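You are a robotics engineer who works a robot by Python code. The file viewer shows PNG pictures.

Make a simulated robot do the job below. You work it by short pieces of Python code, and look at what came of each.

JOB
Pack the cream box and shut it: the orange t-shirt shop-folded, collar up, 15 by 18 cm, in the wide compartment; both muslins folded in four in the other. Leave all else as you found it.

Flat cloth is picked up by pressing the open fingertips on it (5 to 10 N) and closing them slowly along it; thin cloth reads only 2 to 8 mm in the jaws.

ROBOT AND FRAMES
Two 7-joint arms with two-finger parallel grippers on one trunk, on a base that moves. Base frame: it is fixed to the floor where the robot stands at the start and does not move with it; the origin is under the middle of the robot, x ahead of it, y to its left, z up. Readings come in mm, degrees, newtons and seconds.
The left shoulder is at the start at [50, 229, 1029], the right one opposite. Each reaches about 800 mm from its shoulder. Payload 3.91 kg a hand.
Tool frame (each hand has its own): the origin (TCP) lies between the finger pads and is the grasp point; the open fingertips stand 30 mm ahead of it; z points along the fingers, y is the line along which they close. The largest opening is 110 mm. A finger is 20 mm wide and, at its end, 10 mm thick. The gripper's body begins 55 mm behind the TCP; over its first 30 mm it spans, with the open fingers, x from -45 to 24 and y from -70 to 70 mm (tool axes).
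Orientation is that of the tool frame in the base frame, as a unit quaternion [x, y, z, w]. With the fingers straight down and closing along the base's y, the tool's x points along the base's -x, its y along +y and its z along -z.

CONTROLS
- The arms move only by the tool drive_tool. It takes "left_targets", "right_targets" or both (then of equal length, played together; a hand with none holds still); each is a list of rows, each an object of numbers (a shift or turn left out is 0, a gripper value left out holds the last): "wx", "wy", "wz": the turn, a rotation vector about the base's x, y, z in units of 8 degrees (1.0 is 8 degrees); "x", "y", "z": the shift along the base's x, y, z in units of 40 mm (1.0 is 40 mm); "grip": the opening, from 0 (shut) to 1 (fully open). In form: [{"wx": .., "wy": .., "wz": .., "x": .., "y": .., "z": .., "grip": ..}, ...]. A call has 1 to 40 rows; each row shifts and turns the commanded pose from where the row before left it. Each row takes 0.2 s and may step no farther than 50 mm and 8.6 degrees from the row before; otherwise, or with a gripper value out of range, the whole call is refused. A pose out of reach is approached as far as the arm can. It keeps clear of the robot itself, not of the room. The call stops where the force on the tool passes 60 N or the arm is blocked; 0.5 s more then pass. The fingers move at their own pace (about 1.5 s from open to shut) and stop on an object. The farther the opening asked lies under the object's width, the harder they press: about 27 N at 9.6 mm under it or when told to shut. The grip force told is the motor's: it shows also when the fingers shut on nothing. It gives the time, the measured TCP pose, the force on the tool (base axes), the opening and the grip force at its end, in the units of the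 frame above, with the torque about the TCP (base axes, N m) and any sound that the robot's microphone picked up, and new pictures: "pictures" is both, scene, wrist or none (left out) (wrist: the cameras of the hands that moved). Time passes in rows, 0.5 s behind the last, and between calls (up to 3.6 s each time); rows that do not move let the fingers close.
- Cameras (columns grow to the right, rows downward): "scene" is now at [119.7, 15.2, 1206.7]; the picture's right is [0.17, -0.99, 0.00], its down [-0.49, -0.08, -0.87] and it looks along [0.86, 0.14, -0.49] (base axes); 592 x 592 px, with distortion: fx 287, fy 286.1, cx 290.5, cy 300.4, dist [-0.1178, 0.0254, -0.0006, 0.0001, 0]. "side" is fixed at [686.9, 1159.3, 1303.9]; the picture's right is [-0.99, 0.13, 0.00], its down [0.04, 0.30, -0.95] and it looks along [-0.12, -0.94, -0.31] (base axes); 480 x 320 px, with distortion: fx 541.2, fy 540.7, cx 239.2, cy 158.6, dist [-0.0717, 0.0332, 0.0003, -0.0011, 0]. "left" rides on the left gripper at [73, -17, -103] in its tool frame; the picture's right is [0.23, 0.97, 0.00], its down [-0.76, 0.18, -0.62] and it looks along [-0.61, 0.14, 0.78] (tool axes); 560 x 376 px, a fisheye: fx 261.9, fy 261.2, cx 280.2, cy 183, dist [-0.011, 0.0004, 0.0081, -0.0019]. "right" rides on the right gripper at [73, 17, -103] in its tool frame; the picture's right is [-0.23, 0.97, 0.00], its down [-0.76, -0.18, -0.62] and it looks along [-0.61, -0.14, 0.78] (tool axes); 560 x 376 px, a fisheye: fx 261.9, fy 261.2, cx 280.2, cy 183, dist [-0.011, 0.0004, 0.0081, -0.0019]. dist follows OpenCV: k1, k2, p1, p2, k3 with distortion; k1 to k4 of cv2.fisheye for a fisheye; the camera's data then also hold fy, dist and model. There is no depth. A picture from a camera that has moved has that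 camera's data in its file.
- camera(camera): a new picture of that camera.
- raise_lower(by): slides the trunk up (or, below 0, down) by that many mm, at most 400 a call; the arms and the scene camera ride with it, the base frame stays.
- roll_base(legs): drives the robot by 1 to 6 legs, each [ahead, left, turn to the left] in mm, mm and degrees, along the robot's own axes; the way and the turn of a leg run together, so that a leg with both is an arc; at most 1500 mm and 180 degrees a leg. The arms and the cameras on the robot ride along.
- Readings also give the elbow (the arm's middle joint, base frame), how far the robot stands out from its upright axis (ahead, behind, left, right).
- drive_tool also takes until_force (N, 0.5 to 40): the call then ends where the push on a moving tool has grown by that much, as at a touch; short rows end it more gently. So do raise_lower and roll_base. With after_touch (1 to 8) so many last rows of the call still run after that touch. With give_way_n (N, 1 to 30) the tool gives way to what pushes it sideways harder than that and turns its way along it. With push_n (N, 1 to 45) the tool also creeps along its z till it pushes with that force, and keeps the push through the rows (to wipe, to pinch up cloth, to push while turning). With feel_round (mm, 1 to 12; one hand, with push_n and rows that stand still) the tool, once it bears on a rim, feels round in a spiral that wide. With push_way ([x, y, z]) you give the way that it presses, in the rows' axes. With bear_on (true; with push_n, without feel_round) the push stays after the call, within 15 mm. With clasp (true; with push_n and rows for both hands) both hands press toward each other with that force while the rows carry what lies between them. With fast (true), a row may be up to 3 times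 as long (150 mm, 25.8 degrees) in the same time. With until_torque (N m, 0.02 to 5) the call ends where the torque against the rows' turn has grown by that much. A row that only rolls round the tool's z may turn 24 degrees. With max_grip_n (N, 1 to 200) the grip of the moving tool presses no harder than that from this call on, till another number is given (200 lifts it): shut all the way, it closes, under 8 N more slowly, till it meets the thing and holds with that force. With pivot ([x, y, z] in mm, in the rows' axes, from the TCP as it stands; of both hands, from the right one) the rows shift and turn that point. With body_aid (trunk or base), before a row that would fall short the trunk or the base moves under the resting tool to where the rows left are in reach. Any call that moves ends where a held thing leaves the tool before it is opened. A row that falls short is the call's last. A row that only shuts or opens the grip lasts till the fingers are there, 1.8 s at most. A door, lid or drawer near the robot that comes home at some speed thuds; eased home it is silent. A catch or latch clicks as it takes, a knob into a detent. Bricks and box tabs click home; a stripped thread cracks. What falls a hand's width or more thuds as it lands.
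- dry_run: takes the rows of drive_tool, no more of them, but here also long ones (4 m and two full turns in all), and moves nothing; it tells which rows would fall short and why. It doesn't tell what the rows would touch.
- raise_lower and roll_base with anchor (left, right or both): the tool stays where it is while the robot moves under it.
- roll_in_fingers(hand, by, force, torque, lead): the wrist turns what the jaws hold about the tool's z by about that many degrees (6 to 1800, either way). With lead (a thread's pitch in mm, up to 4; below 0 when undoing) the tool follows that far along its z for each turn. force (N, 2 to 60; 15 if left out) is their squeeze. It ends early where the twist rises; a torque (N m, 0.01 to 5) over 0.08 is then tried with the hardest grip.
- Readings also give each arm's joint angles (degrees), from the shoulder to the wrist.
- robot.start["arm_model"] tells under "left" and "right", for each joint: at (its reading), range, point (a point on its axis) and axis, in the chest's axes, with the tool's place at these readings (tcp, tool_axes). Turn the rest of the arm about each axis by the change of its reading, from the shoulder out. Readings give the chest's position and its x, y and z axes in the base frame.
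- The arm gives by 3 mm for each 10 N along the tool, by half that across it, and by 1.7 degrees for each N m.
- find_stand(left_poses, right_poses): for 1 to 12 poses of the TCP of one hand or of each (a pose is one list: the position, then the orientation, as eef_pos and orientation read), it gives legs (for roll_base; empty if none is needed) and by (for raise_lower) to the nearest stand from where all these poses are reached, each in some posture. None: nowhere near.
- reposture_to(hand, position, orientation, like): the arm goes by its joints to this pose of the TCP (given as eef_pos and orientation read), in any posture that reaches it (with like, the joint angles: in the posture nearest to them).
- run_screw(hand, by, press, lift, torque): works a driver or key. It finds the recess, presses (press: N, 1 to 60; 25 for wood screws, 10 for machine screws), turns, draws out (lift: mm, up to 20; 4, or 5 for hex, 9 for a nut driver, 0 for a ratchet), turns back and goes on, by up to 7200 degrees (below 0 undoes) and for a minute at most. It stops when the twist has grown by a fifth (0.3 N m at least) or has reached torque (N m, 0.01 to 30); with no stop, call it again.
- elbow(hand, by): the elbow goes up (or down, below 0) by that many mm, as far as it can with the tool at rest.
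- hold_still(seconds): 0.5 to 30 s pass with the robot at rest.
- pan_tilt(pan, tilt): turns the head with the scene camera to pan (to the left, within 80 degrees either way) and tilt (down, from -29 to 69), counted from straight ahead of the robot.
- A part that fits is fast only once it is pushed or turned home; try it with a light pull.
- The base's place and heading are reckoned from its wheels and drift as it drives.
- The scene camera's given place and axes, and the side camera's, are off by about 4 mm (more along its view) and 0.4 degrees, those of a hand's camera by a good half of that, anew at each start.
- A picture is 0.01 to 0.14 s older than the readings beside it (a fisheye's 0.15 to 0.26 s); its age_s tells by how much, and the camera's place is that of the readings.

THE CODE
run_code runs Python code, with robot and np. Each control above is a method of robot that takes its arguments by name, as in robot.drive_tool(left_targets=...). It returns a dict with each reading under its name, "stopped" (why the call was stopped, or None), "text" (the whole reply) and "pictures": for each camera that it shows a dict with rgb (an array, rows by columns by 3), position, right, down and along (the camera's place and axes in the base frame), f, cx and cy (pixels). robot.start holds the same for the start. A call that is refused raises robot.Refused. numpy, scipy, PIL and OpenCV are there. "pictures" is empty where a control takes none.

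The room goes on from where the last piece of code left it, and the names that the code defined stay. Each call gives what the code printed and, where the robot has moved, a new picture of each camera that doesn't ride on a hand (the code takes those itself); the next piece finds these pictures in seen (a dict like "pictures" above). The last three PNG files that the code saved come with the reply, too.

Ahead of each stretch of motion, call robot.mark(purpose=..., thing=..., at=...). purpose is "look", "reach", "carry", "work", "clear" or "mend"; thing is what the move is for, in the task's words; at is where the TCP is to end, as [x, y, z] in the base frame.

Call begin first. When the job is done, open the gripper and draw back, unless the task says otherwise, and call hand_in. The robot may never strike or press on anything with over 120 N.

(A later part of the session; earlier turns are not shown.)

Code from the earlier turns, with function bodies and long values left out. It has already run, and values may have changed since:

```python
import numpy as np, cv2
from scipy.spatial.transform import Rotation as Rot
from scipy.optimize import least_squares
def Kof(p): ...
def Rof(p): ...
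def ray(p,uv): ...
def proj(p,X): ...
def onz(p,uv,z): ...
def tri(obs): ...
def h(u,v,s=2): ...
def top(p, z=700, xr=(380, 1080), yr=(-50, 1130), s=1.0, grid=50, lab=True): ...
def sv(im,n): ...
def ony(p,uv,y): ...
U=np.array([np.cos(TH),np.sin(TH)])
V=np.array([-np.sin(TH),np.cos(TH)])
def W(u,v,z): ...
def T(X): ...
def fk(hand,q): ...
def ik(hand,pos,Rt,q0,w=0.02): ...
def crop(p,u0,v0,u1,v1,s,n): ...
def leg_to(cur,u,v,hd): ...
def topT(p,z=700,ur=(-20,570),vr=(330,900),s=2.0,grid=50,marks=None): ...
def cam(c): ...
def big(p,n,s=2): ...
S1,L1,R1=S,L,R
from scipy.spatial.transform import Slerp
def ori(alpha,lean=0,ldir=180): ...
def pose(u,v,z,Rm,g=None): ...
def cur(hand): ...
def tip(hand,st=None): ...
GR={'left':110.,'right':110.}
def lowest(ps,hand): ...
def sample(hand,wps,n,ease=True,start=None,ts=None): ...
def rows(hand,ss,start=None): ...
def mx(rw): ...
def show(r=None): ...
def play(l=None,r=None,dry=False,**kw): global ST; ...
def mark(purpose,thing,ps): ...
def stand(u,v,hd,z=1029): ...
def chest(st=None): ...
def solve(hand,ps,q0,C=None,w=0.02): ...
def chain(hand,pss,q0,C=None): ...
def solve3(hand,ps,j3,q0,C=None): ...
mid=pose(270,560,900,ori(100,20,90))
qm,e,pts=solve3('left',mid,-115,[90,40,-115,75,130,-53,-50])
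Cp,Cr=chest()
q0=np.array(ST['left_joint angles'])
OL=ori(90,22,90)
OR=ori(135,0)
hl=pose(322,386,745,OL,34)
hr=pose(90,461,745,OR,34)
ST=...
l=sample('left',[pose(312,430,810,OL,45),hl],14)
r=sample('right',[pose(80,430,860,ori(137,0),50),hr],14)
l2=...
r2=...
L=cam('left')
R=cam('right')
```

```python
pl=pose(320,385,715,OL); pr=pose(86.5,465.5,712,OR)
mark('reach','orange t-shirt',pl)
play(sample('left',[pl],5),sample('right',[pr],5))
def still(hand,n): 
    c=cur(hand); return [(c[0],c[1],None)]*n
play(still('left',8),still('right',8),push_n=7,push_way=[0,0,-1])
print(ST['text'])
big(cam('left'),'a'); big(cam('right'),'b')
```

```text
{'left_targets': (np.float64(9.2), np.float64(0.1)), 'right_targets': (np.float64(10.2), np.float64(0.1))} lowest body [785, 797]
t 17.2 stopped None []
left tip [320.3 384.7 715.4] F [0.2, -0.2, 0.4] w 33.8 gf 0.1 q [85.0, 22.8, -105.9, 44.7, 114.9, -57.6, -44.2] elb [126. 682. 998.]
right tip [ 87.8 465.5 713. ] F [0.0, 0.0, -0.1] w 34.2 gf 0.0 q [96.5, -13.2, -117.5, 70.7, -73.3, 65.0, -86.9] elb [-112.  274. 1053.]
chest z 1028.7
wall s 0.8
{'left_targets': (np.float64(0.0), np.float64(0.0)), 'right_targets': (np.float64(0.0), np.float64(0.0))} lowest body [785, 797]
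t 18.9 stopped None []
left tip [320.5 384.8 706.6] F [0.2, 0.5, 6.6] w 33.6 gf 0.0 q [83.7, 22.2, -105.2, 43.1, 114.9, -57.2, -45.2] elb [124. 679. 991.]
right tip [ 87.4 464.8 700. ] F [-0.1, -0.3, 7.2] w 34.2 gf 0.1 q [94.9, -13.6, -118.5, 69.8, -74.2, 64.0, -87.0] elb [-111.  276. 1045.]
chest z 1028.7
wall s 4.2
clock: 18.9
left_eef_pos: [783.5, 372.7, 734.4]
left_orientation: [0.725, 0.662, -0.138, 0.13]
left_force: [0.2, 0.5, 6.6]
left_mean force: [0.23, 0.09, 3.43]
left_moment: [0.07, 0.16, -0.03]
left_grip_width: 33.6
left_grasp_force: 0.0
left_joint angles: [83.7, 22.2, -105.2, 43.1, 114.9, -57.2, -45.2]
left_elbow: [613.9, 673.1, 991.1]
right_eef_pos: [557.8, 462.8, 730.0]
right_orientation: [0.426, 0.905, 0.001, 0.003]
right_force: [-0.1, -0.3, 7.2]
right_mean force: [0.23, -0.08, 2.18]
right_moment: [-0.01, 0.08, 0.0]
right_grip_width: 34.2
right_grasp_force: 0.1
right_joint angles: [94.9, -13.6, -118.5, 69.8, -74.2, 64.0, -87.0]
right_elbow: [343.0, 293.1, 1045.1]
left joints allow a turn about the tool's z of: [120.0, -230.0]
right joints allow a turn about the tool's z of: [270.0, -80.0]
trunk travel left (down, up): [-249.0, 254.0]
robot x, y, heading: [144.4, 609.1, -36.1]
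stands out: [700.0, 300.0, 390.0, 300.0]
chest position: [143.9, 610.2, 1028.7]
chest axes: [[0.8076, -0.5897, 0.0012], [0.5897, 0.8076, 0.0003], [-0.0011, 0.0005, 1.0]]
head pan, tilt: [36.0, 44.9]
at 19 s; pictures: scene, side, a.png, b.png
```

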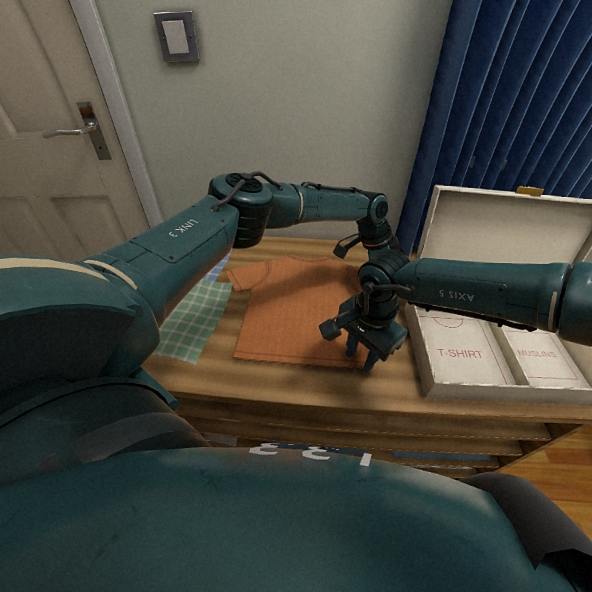

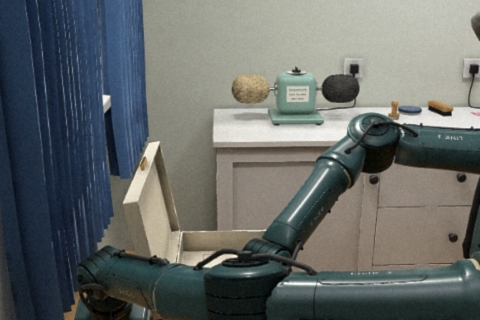

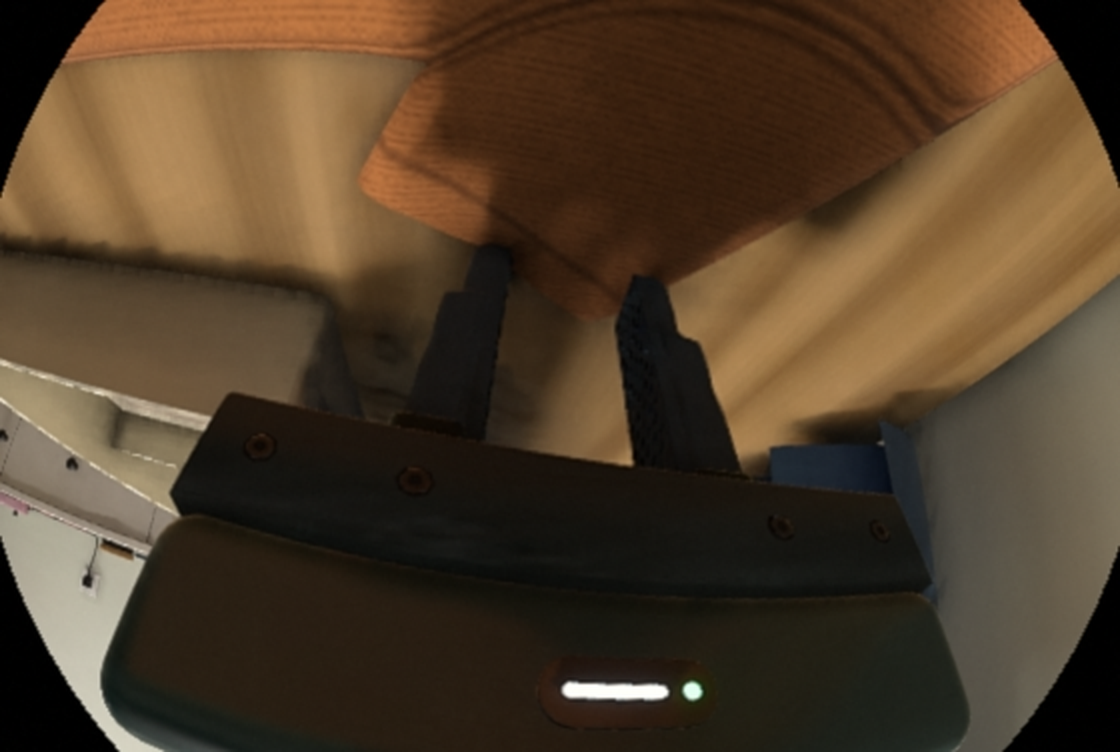

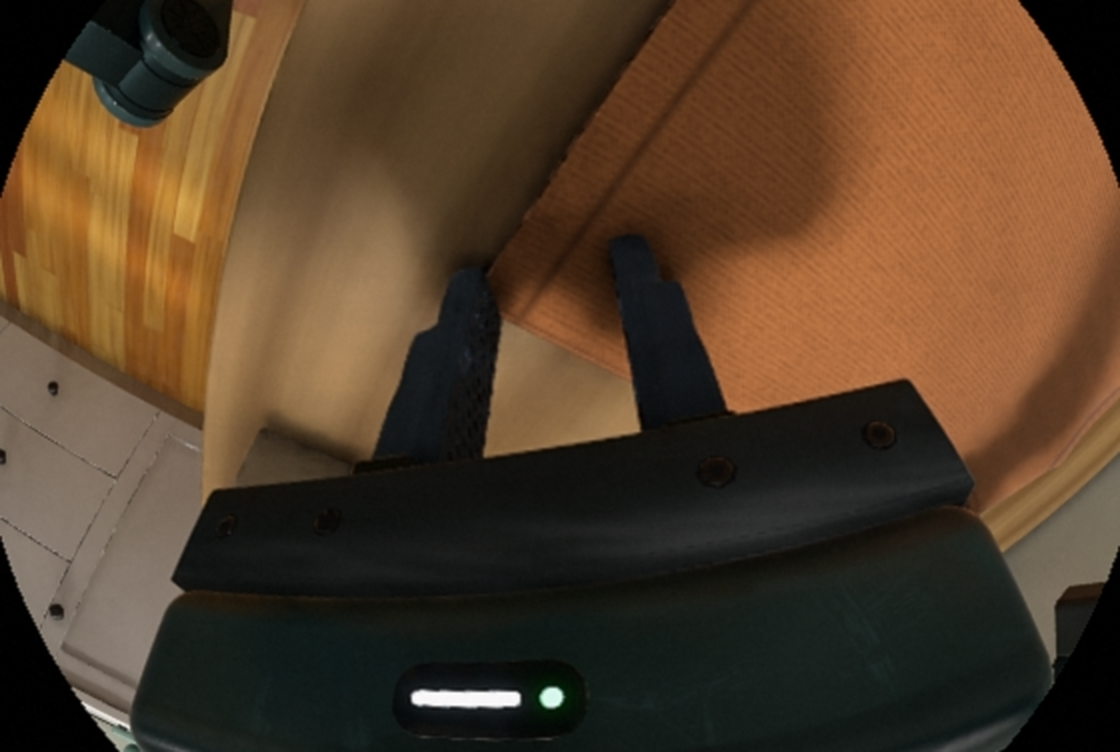

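```python
def dT(du,dv,dz=0): return np.r_[du*U+dv*V,dz]
def closing(hand,shift=(0,0),n=None,extra=3):
    c=cur(hand); g0=GR[hand]; n=n or int(g0//4.2)
    ss=[(c[0]+dT(*shift)*(i+1)/n,c[1],g0*(1-(i+1)/n)) for i in range(n)]
    return ss+[ss[-1]]*extra
mark('work','orange t-shirt',cur('left'))
play(closing('left'),closing('right',(10,10)),push_n=7,push_way=[0,0,-1])
big(cam('left'),'a'); big(cam('right'),'b')
```

```text
{'left_targets': (np.float64(0.0), np.float64(0.0)), 'right_targets': (np.float64(1.8), np.float64(0.0))} lowest body [776, 785]
t 21.6 stopped None []
left tip [320.  384.2 706.4] F [-0.5, -0.5, 8.1] w 3.4 gf 26.9 q [83.6, 22.3, -105.0, 43.4, 114.5, -57.0, -45.1] elb [124. 680. 991.]
right tip [ 97.4 474.2 700. ] F [-0.9, -1.7, 6.4] w 2.2 gf 26.3 q [93.8, -16.2, -118.1, 65.3, -73.8, 65.4, -88.5] elb [-108.  289. 1039.]
chest z 1028.6
wall s 15.5
at 22 s; pictures: scene, side, a.png, b.png
```

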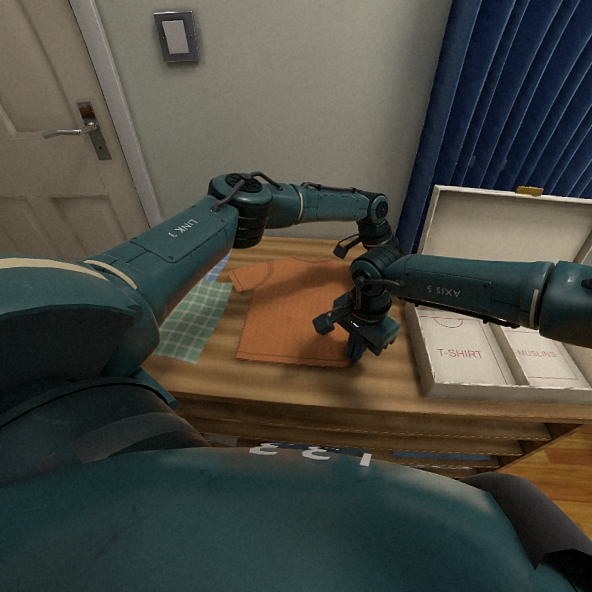

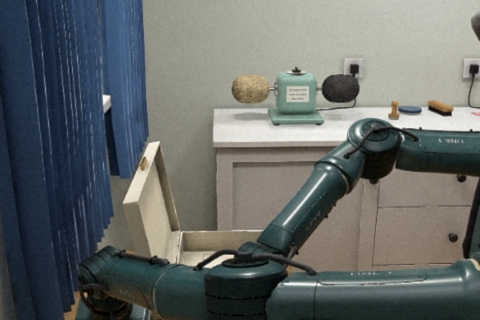

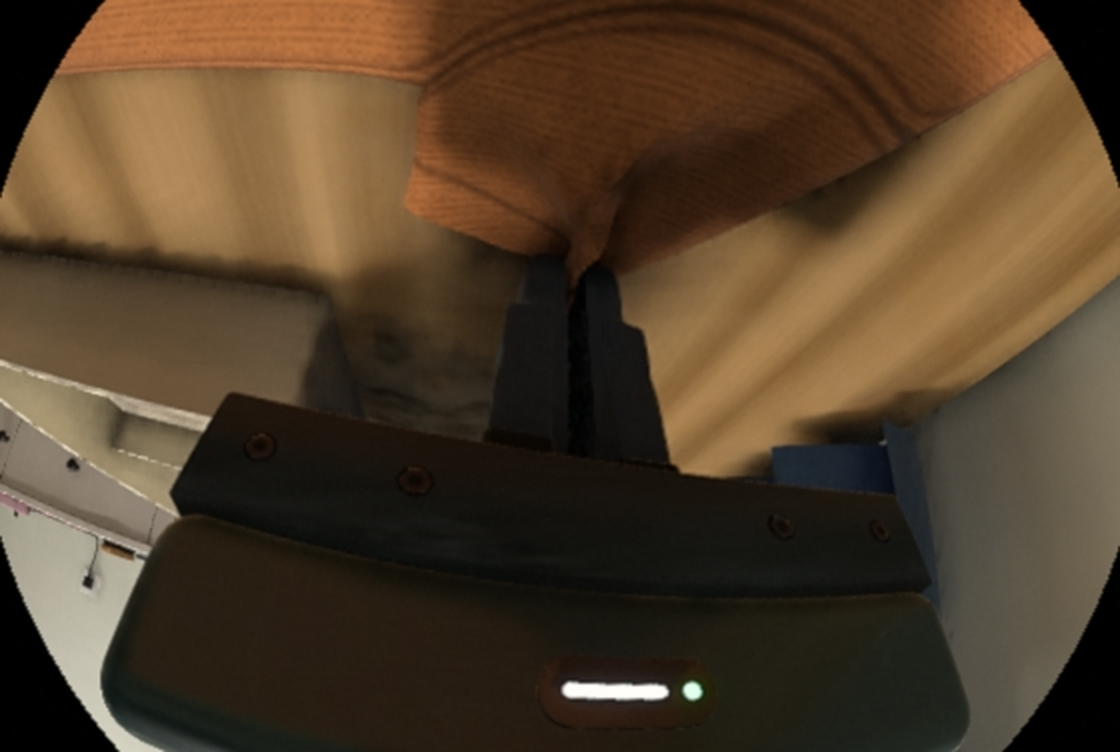

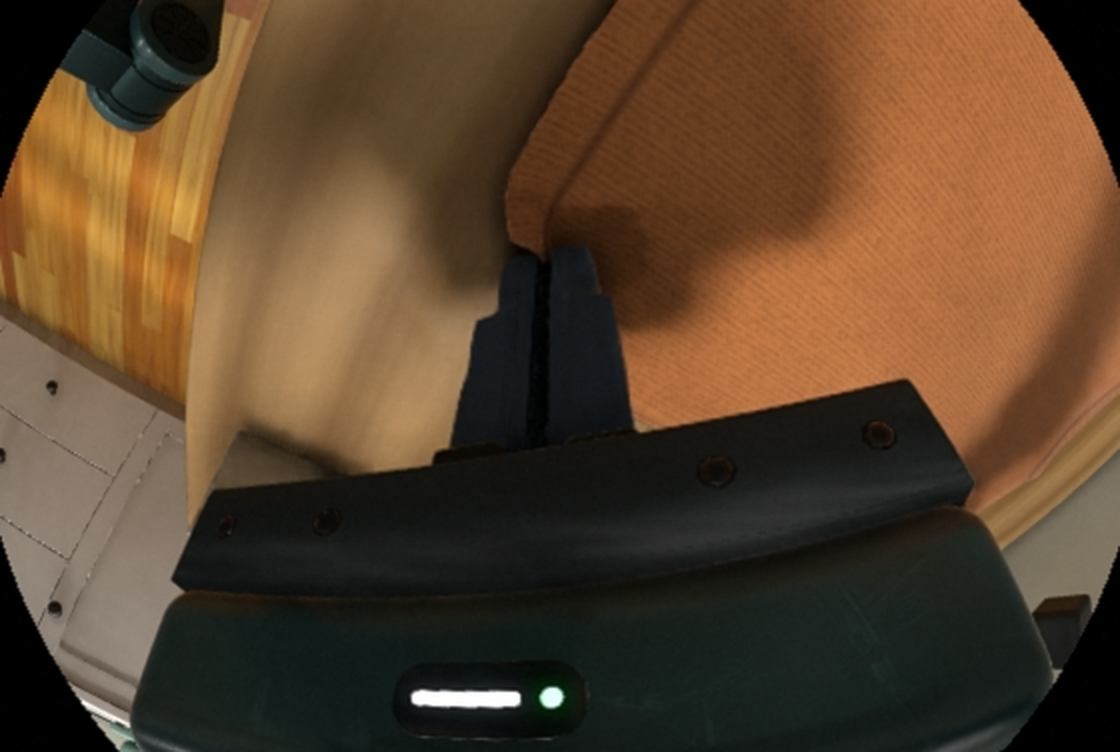

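```python
# correspondences: (place seen in S1 top view at z=700) -> (place by hand cameras)
seenS=[(79,443),(343,358),(273,403),(343,794),(273,749),(437,530),(437,626),(230,166),(230,277),(283,1052),(517,1046)]
true=[(68,447,701),(333,362,701),(261,404,701),(336,795,701),(264,750,701),(427,532,701),(427,628,701),(215,174,702),(215,282,702),(271,1057,700),(513,1050,700)]
uvS=proj(S1,[W(a,b,700) for a,b in seenS]); XT=np.array([W(*t) for t in true])
def applyc(p,x):
    q=dict(p); Rm=Rof(p); R2=Rm@Rot.from_rotvec(np.radians(x[:3])).as_matrix()
    q['position']=p['position']+Rm@x[3:]; q['right'],q['down'],q['along']=R2.T; return q
f=lambda x: np.r_[(proj(applyc(S1,x),XT)-uvS).ravel()/0.8,x[:3]/.4,x[3:]/4]
s=least_squares(f,np.zeros(6)); CS=s.x; print(CS.round(2),(s.fun[:-6]*.8).round(1))
def scene(n=3):
    ps=[cam('scene') for i in range(n)]; p=applyc(ps[0],CS)
    p['rgb']=np.mean([q['rgb'] for q in ps],axis=0).round().astype(np.uint8); return p
S=scene(); sv(np.hstack([topT(applyc(S1,CS),z=701,ur=(20,480),vr=(340,820),s=1.5),topT(S,z=701,ur=(20,480),vr=(340,820),s=1.5)]),'a')
sv(np.hstack([topT(cam('left'),ur=(150,440),vr=(340,560),s=3,grid=20),topT(cam('right'),ur=(20,310),vr=(400,620),s=3,grid=20)]),'b')
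```

```text
[-0.09 -0.23  0.25 -0.31  5.42 -5.61] [-0.5  0.3 -0.3 -0.7  0.9  0.1  0.6 -0.6  0.4 -0.1  0.2 -0.4  0.  -0.3
 -0.4  0.4  0.2  0.6 -1.2  1.3  0.2 -0.4]
at 22 s; pictures: a.png, b.png
```

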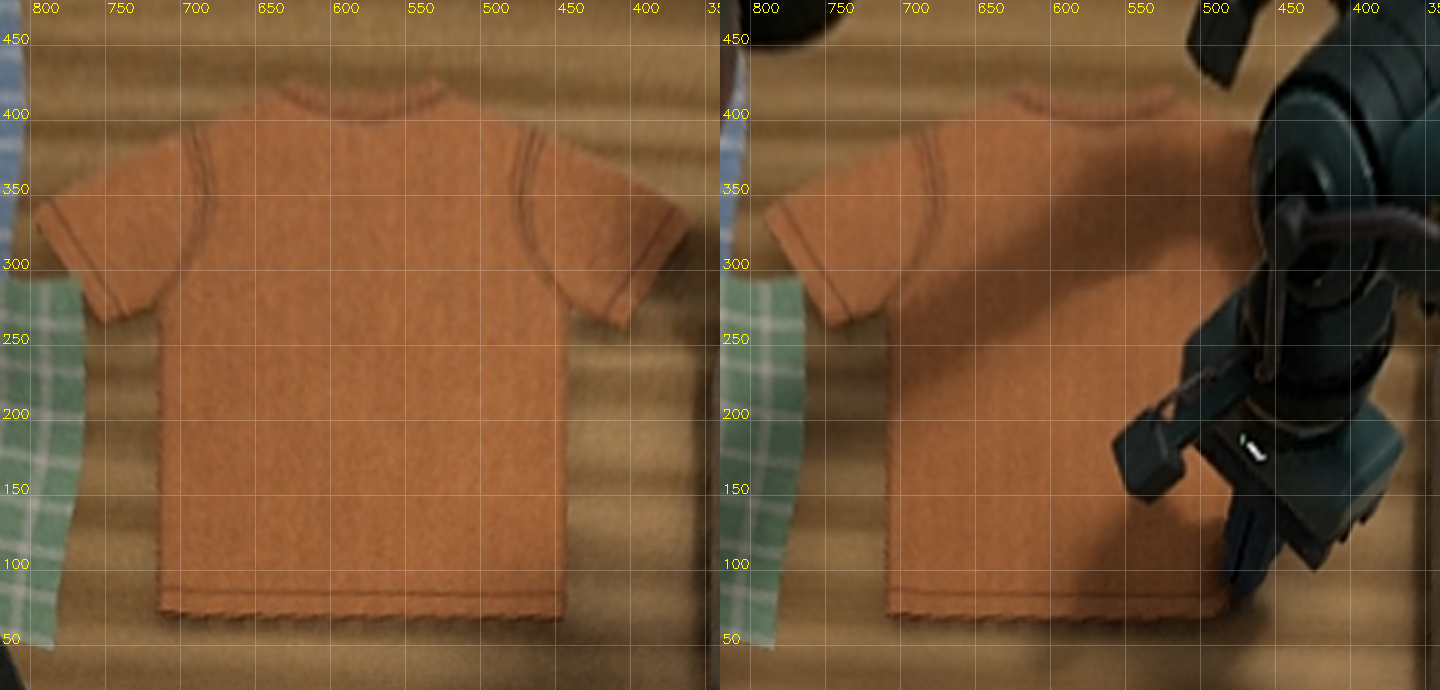

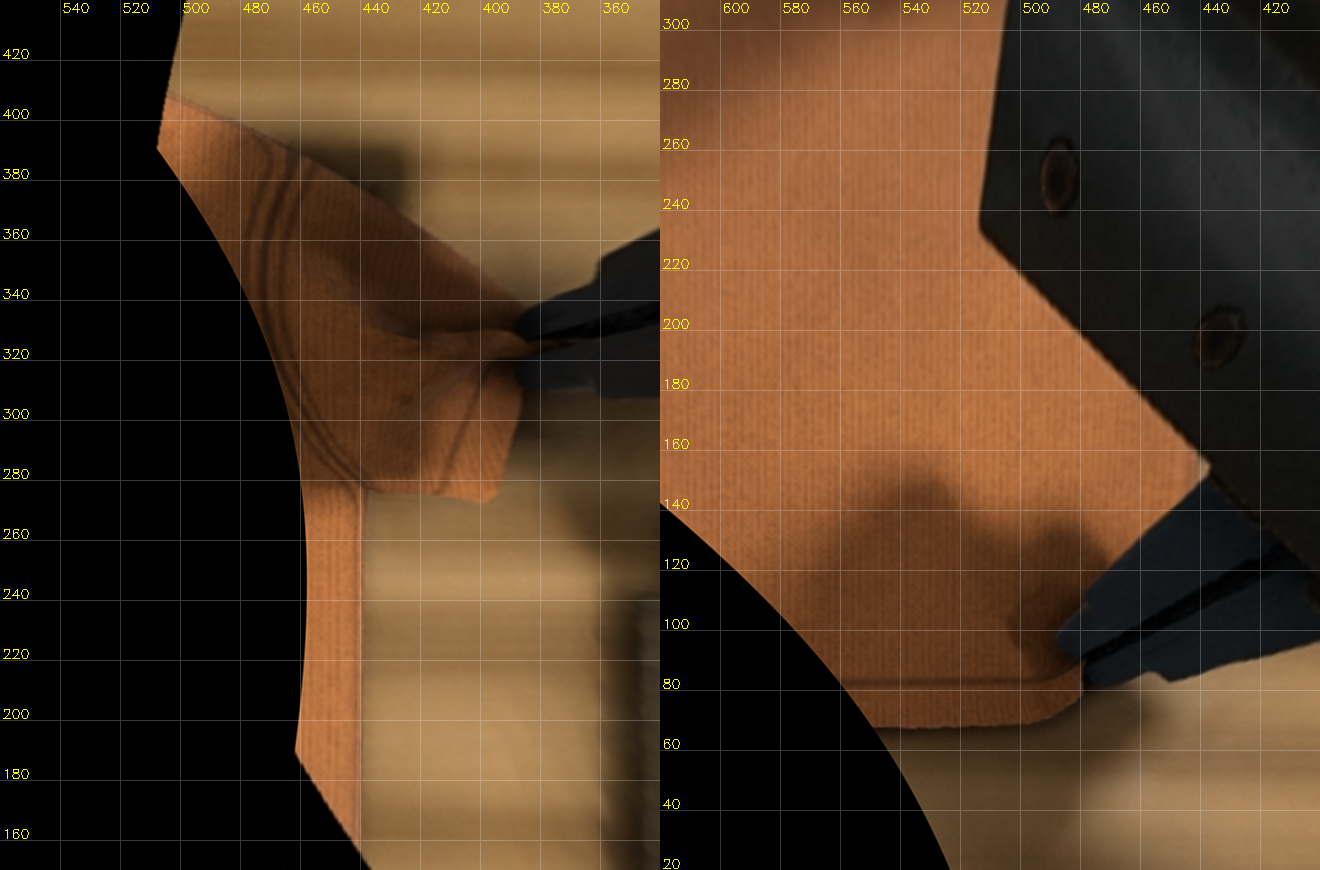

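```python
def arc(hand,p0,p1,H,R0,R1,n,k0=0,k1=1,ease=True):
    p0=np.array(p0,float);p1=np.array(p1,float); sl=Slerp([0,1],Rot.concatenate([R0,R1])); out=[]
    for i in range(1,n+1):
        k=i/n
        if ease: k=k-0.5*np.sin(2*np.pi*k)/(2*np.pi)
        k=k0+(k1-k0)*k
        a=(1-np.cos(np.pi*k))/2*0.6+0.4*k
        p=p0+(p1-p0)*a; p[2]+=H*np.sin(np.pi*k)
        out.append(pose(*p,sl(min(k,1))))
    return out
l=arc('left',tip('left'),(322,592,724),72,cur('left')[1],ori(90,40,95),20)
r=arc('right',tip('right'),(98,526,714),22,cur('right')[1],ori(195,15,160),20)
res=play(l,r,dry=True)
if 'every row' in res['text']:
    mark('work','orange t-shirt',l[-1]); play(l,r)
    S=scene(); sv(topT(S,z=703,ur=(20,480),vr=(340,820),s=2),'c')
    big(cam('left'),'a'); big(cam('right'),'b')
```

```text
{'left_targets': (np.float64(21.5), np.float64(1.4)), 'right_targets': (np.float64(5.9), np.float64(4.6))} lowest body [751, 781]
every row is in reach
{'left_targets': (np.float64(21.5), np.float64(1.4)), 'right_targets': (np.float64(5.9), np.float64(4.6))} lowest body [751, 781]
t 26.3 stopped None []
left tip [322.2 593.1 719.4] F [0.0, -0.6, 0.8] w 3.4 gf 26.9 q [76.4, 65.3, -96.7, 75.4, 127.3, -45.8, -70.2] elb [ 86. 906. 991.]
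right tip [ 98.8 526.3 711.2] F [0.2, 0.3, 0.6] w 1.9 gf 27.2 q [92.2, -19.7, -112.2, 74.6, -97.2, 67.4, -127.8] elb [-104.  310. 1031.]
chest z 1027.5
wall s 20.3
at 26 s; pictures: scene, side, c.png, a.png, b.png
```

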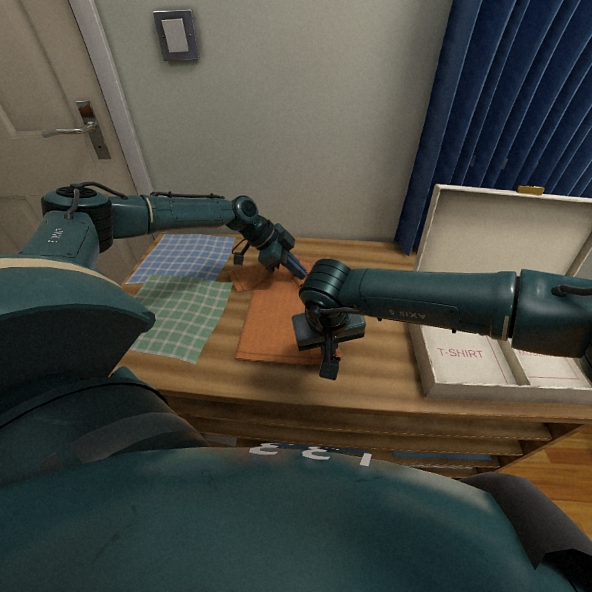

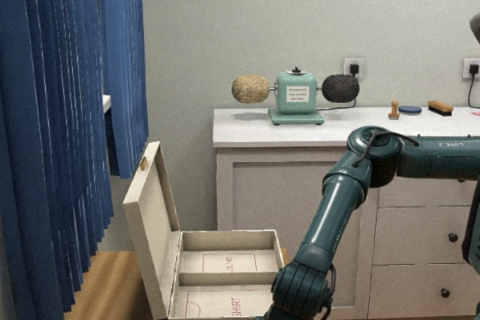

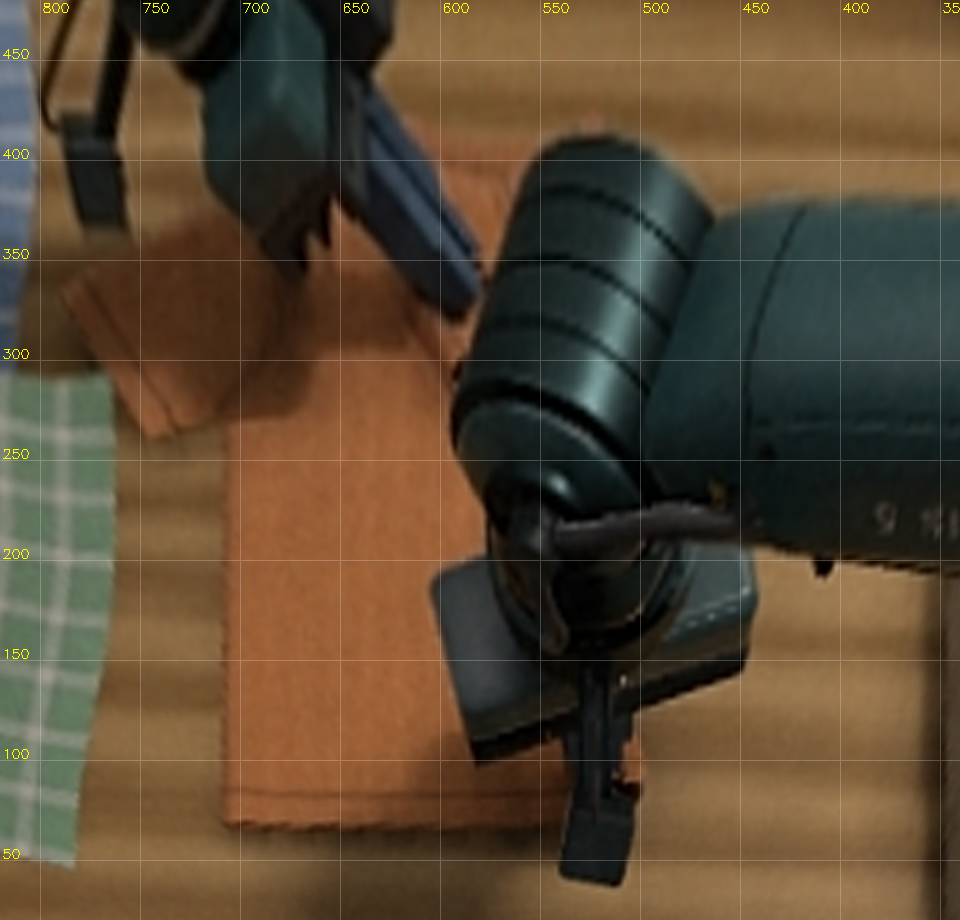

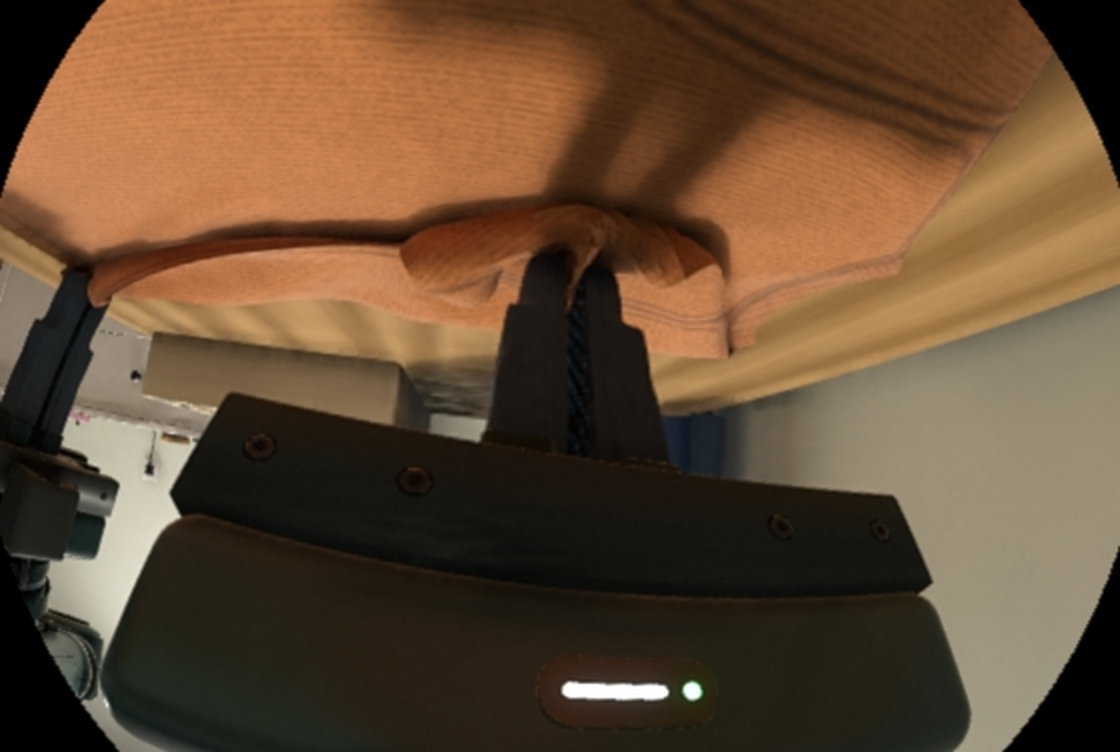

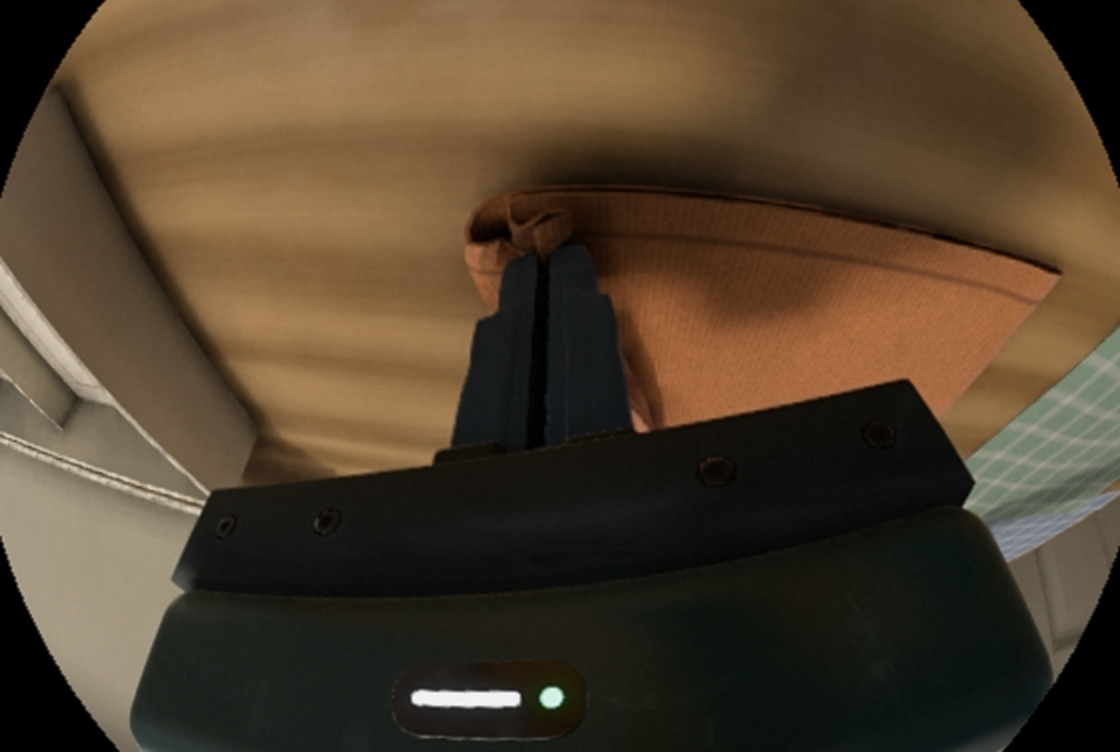

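```python
L=cam('left'); R=cam('right')
sv(np.hstack([topT(L,z=708,ur=(20,450),vr=(420,730),s=2.2,grid=20),topT(R,z=705,ur=(20,450),vr=(420,730),s=2.2,grid=20)]),'a')
crop(R,210,70,340,170,8,'b'); crop(L,160,80,420,200,5,'c')
```

```text
at 26 s; pictures: a.png, b.png, c.png
```

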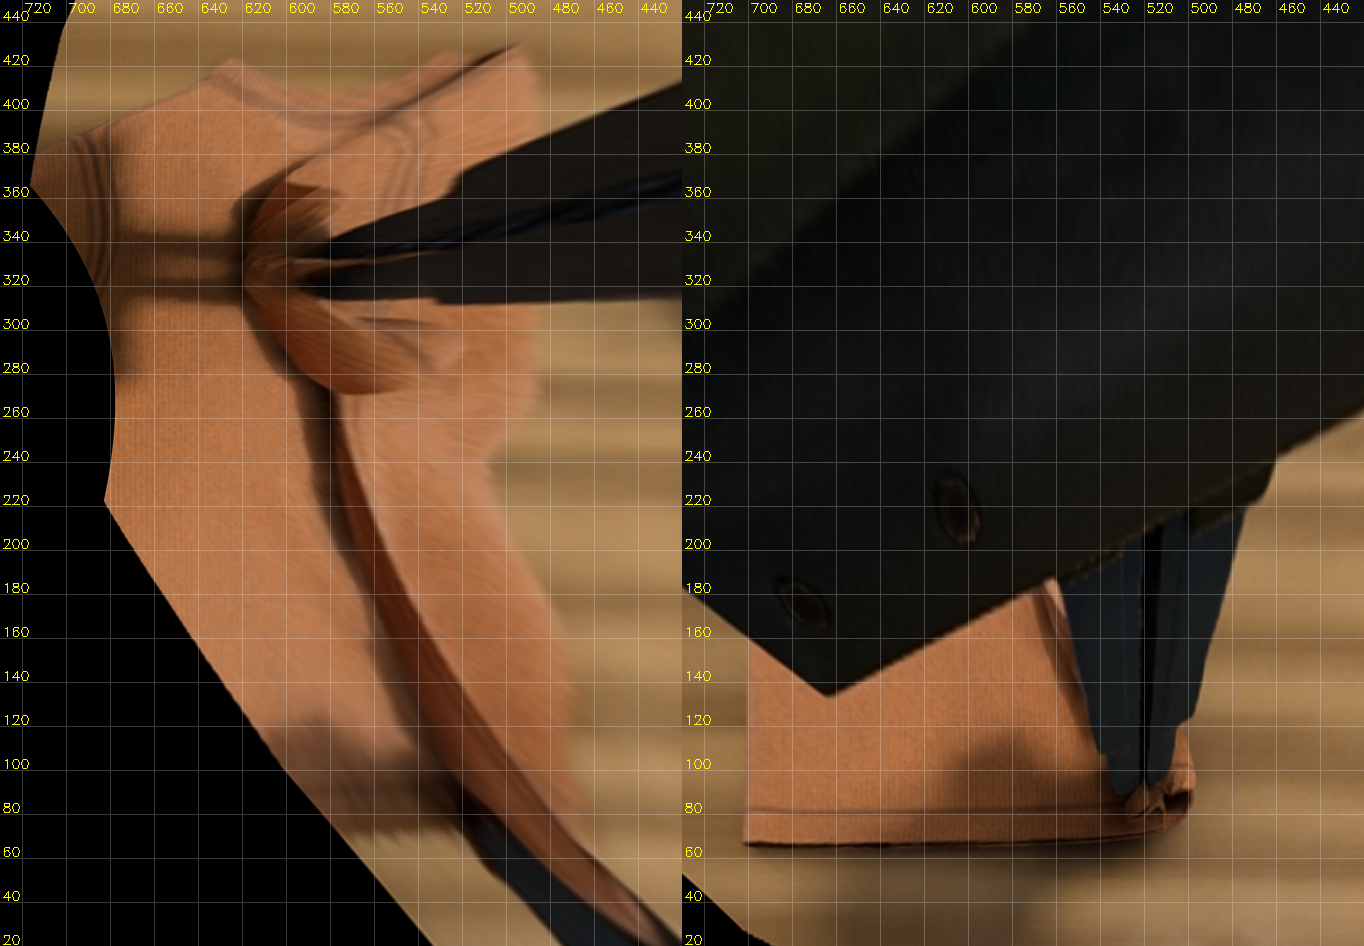

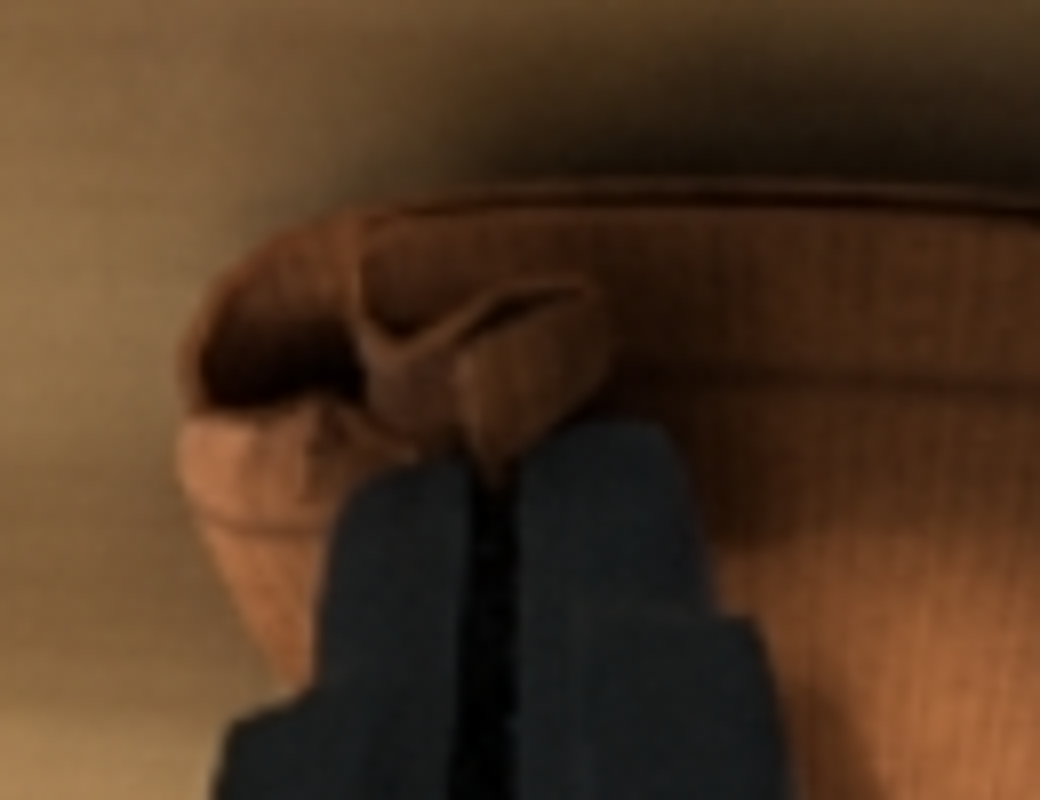

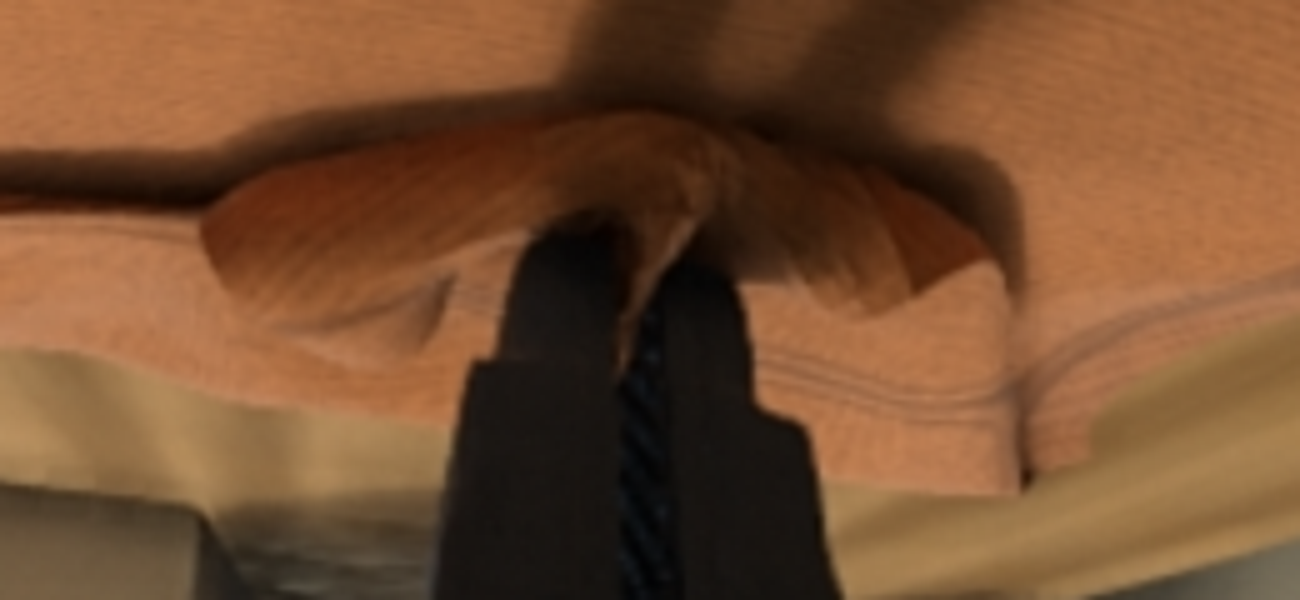

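```python
RL=cur('left')[1]; RR=cur('right')[1]
l=sample('left',[pose(322,595,719,RL,14),pose(322,597,719,RL,26),pose(322,625,724,RL,30),pose(324,665,750,RL,34),pose(325,720,830,ori(120,20,120),34)],18,ease=False,ts=[.12,.28,.5,.68,1])
r=sample('right',[pose(98,531,711,RR,12),pose(98,538,711,RR,22),pose(94,562,714,RR,24),pose(90,580,740,RR,30),pose(80,600,850,ori(180,12,180),34)],18,ease=False,ts=[.12,.28,.5,.68,1])
res=play(l,r,dry=True)
if 'every row' in res['text']:
    mark('clear','orange t-shirt',l[-1]); play(l,r)
    S=scene(); L=cam('left'); R=cam('right')
    sv(np.hstack([topT(S,z=705,ur=(20,480),vr=(420,820),s=1.8),topT(R,z=705,ur=(20,480),vr=(420,820),s=1.8)]),'c')
    big(L,'a'); big(R,'b')
```

```text
{'left_targets': (np.float64(19.2), np.float64(6.2)), 'right_targets': (np.float64(25.3), np.float64(2.9))} lowest body [746, 778]
right hand would fall short: row 13 (row 13: joint 2 at its end (1 is at the shoulder); short by 8.0 mm and 1.0 degrees; another posture of the arm reaches the last pose; with body_aid the robot looks for a place from which the rows are in reach)
at 26 s; pictures: scene, side
```

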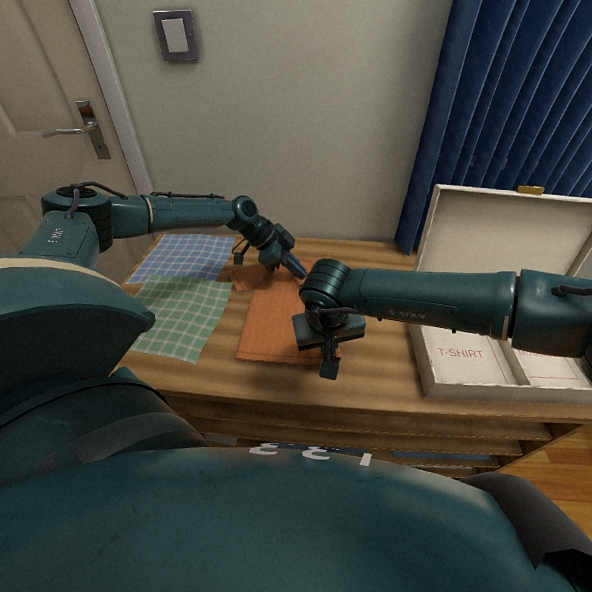

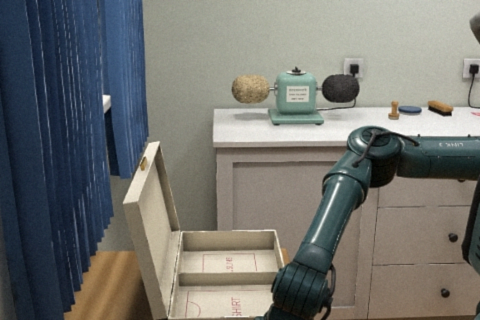

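```python
r=sample('right',[pose(98,531,711,RR,12),pose(98,538,711,RR,22),pose(94,562,714,ori(195,16,180),24),pose(88,572,740,ori(195,17,195),30),pose(75,575,850,ori(190,17,200),34)],18,ease=False,ts=[.12,.28,.5,.68,1])
res=play(l,r,dry=True)
if 'every row' in res['text']:
    mark('clear','orange t-shirt',l[-1]); play(l,r)
    S=scene(); L=cam('left'); R=cam('right')
    sv(np.hstack([topT(S,z=705,ur=(20,480),vr=(420,820),s=1.8),topT(R,z=705,ur=(20,480),vr=(420,820),s=1.8)]),'c')
    big(L,'a'); big(R,'b')
```

```text
{'left_targets': (np.float64(19.2), np.float64(6.2)), 'right_targets': (np.float64(25.3), np.float64(1.5))} lowest body [746, 778]
every row is in reach
{'left_targets': (np.float64(19.2), np.float64(6.2)), 'right_targets': (np.float64(25.3), np.float64(1.5))} lowest body [746, 778]
t 30.5 stopped None []
left tip [325.  719.6 830.3] F [0.2, -0.1, 0.0] w 34.2 gf 0.1 q [96.0, 78.7, -95.5, 87.9, 98.1, -72.0, -20.8] elb [  46.  961. 1035.]
right tip [ 74.3 574.7 850.1] F [0.2, 0.4, 0.1] w 35.0 gf 0.0 q [103.4, -13.9, -95.3, 86.6, -90.0, 71.3, -118.8] elb [-117.  284. 1095.]
chest z 1028.1
wall s 10.1
at 30 s; pictures: scene, side, c.png, a.png, b.png
```

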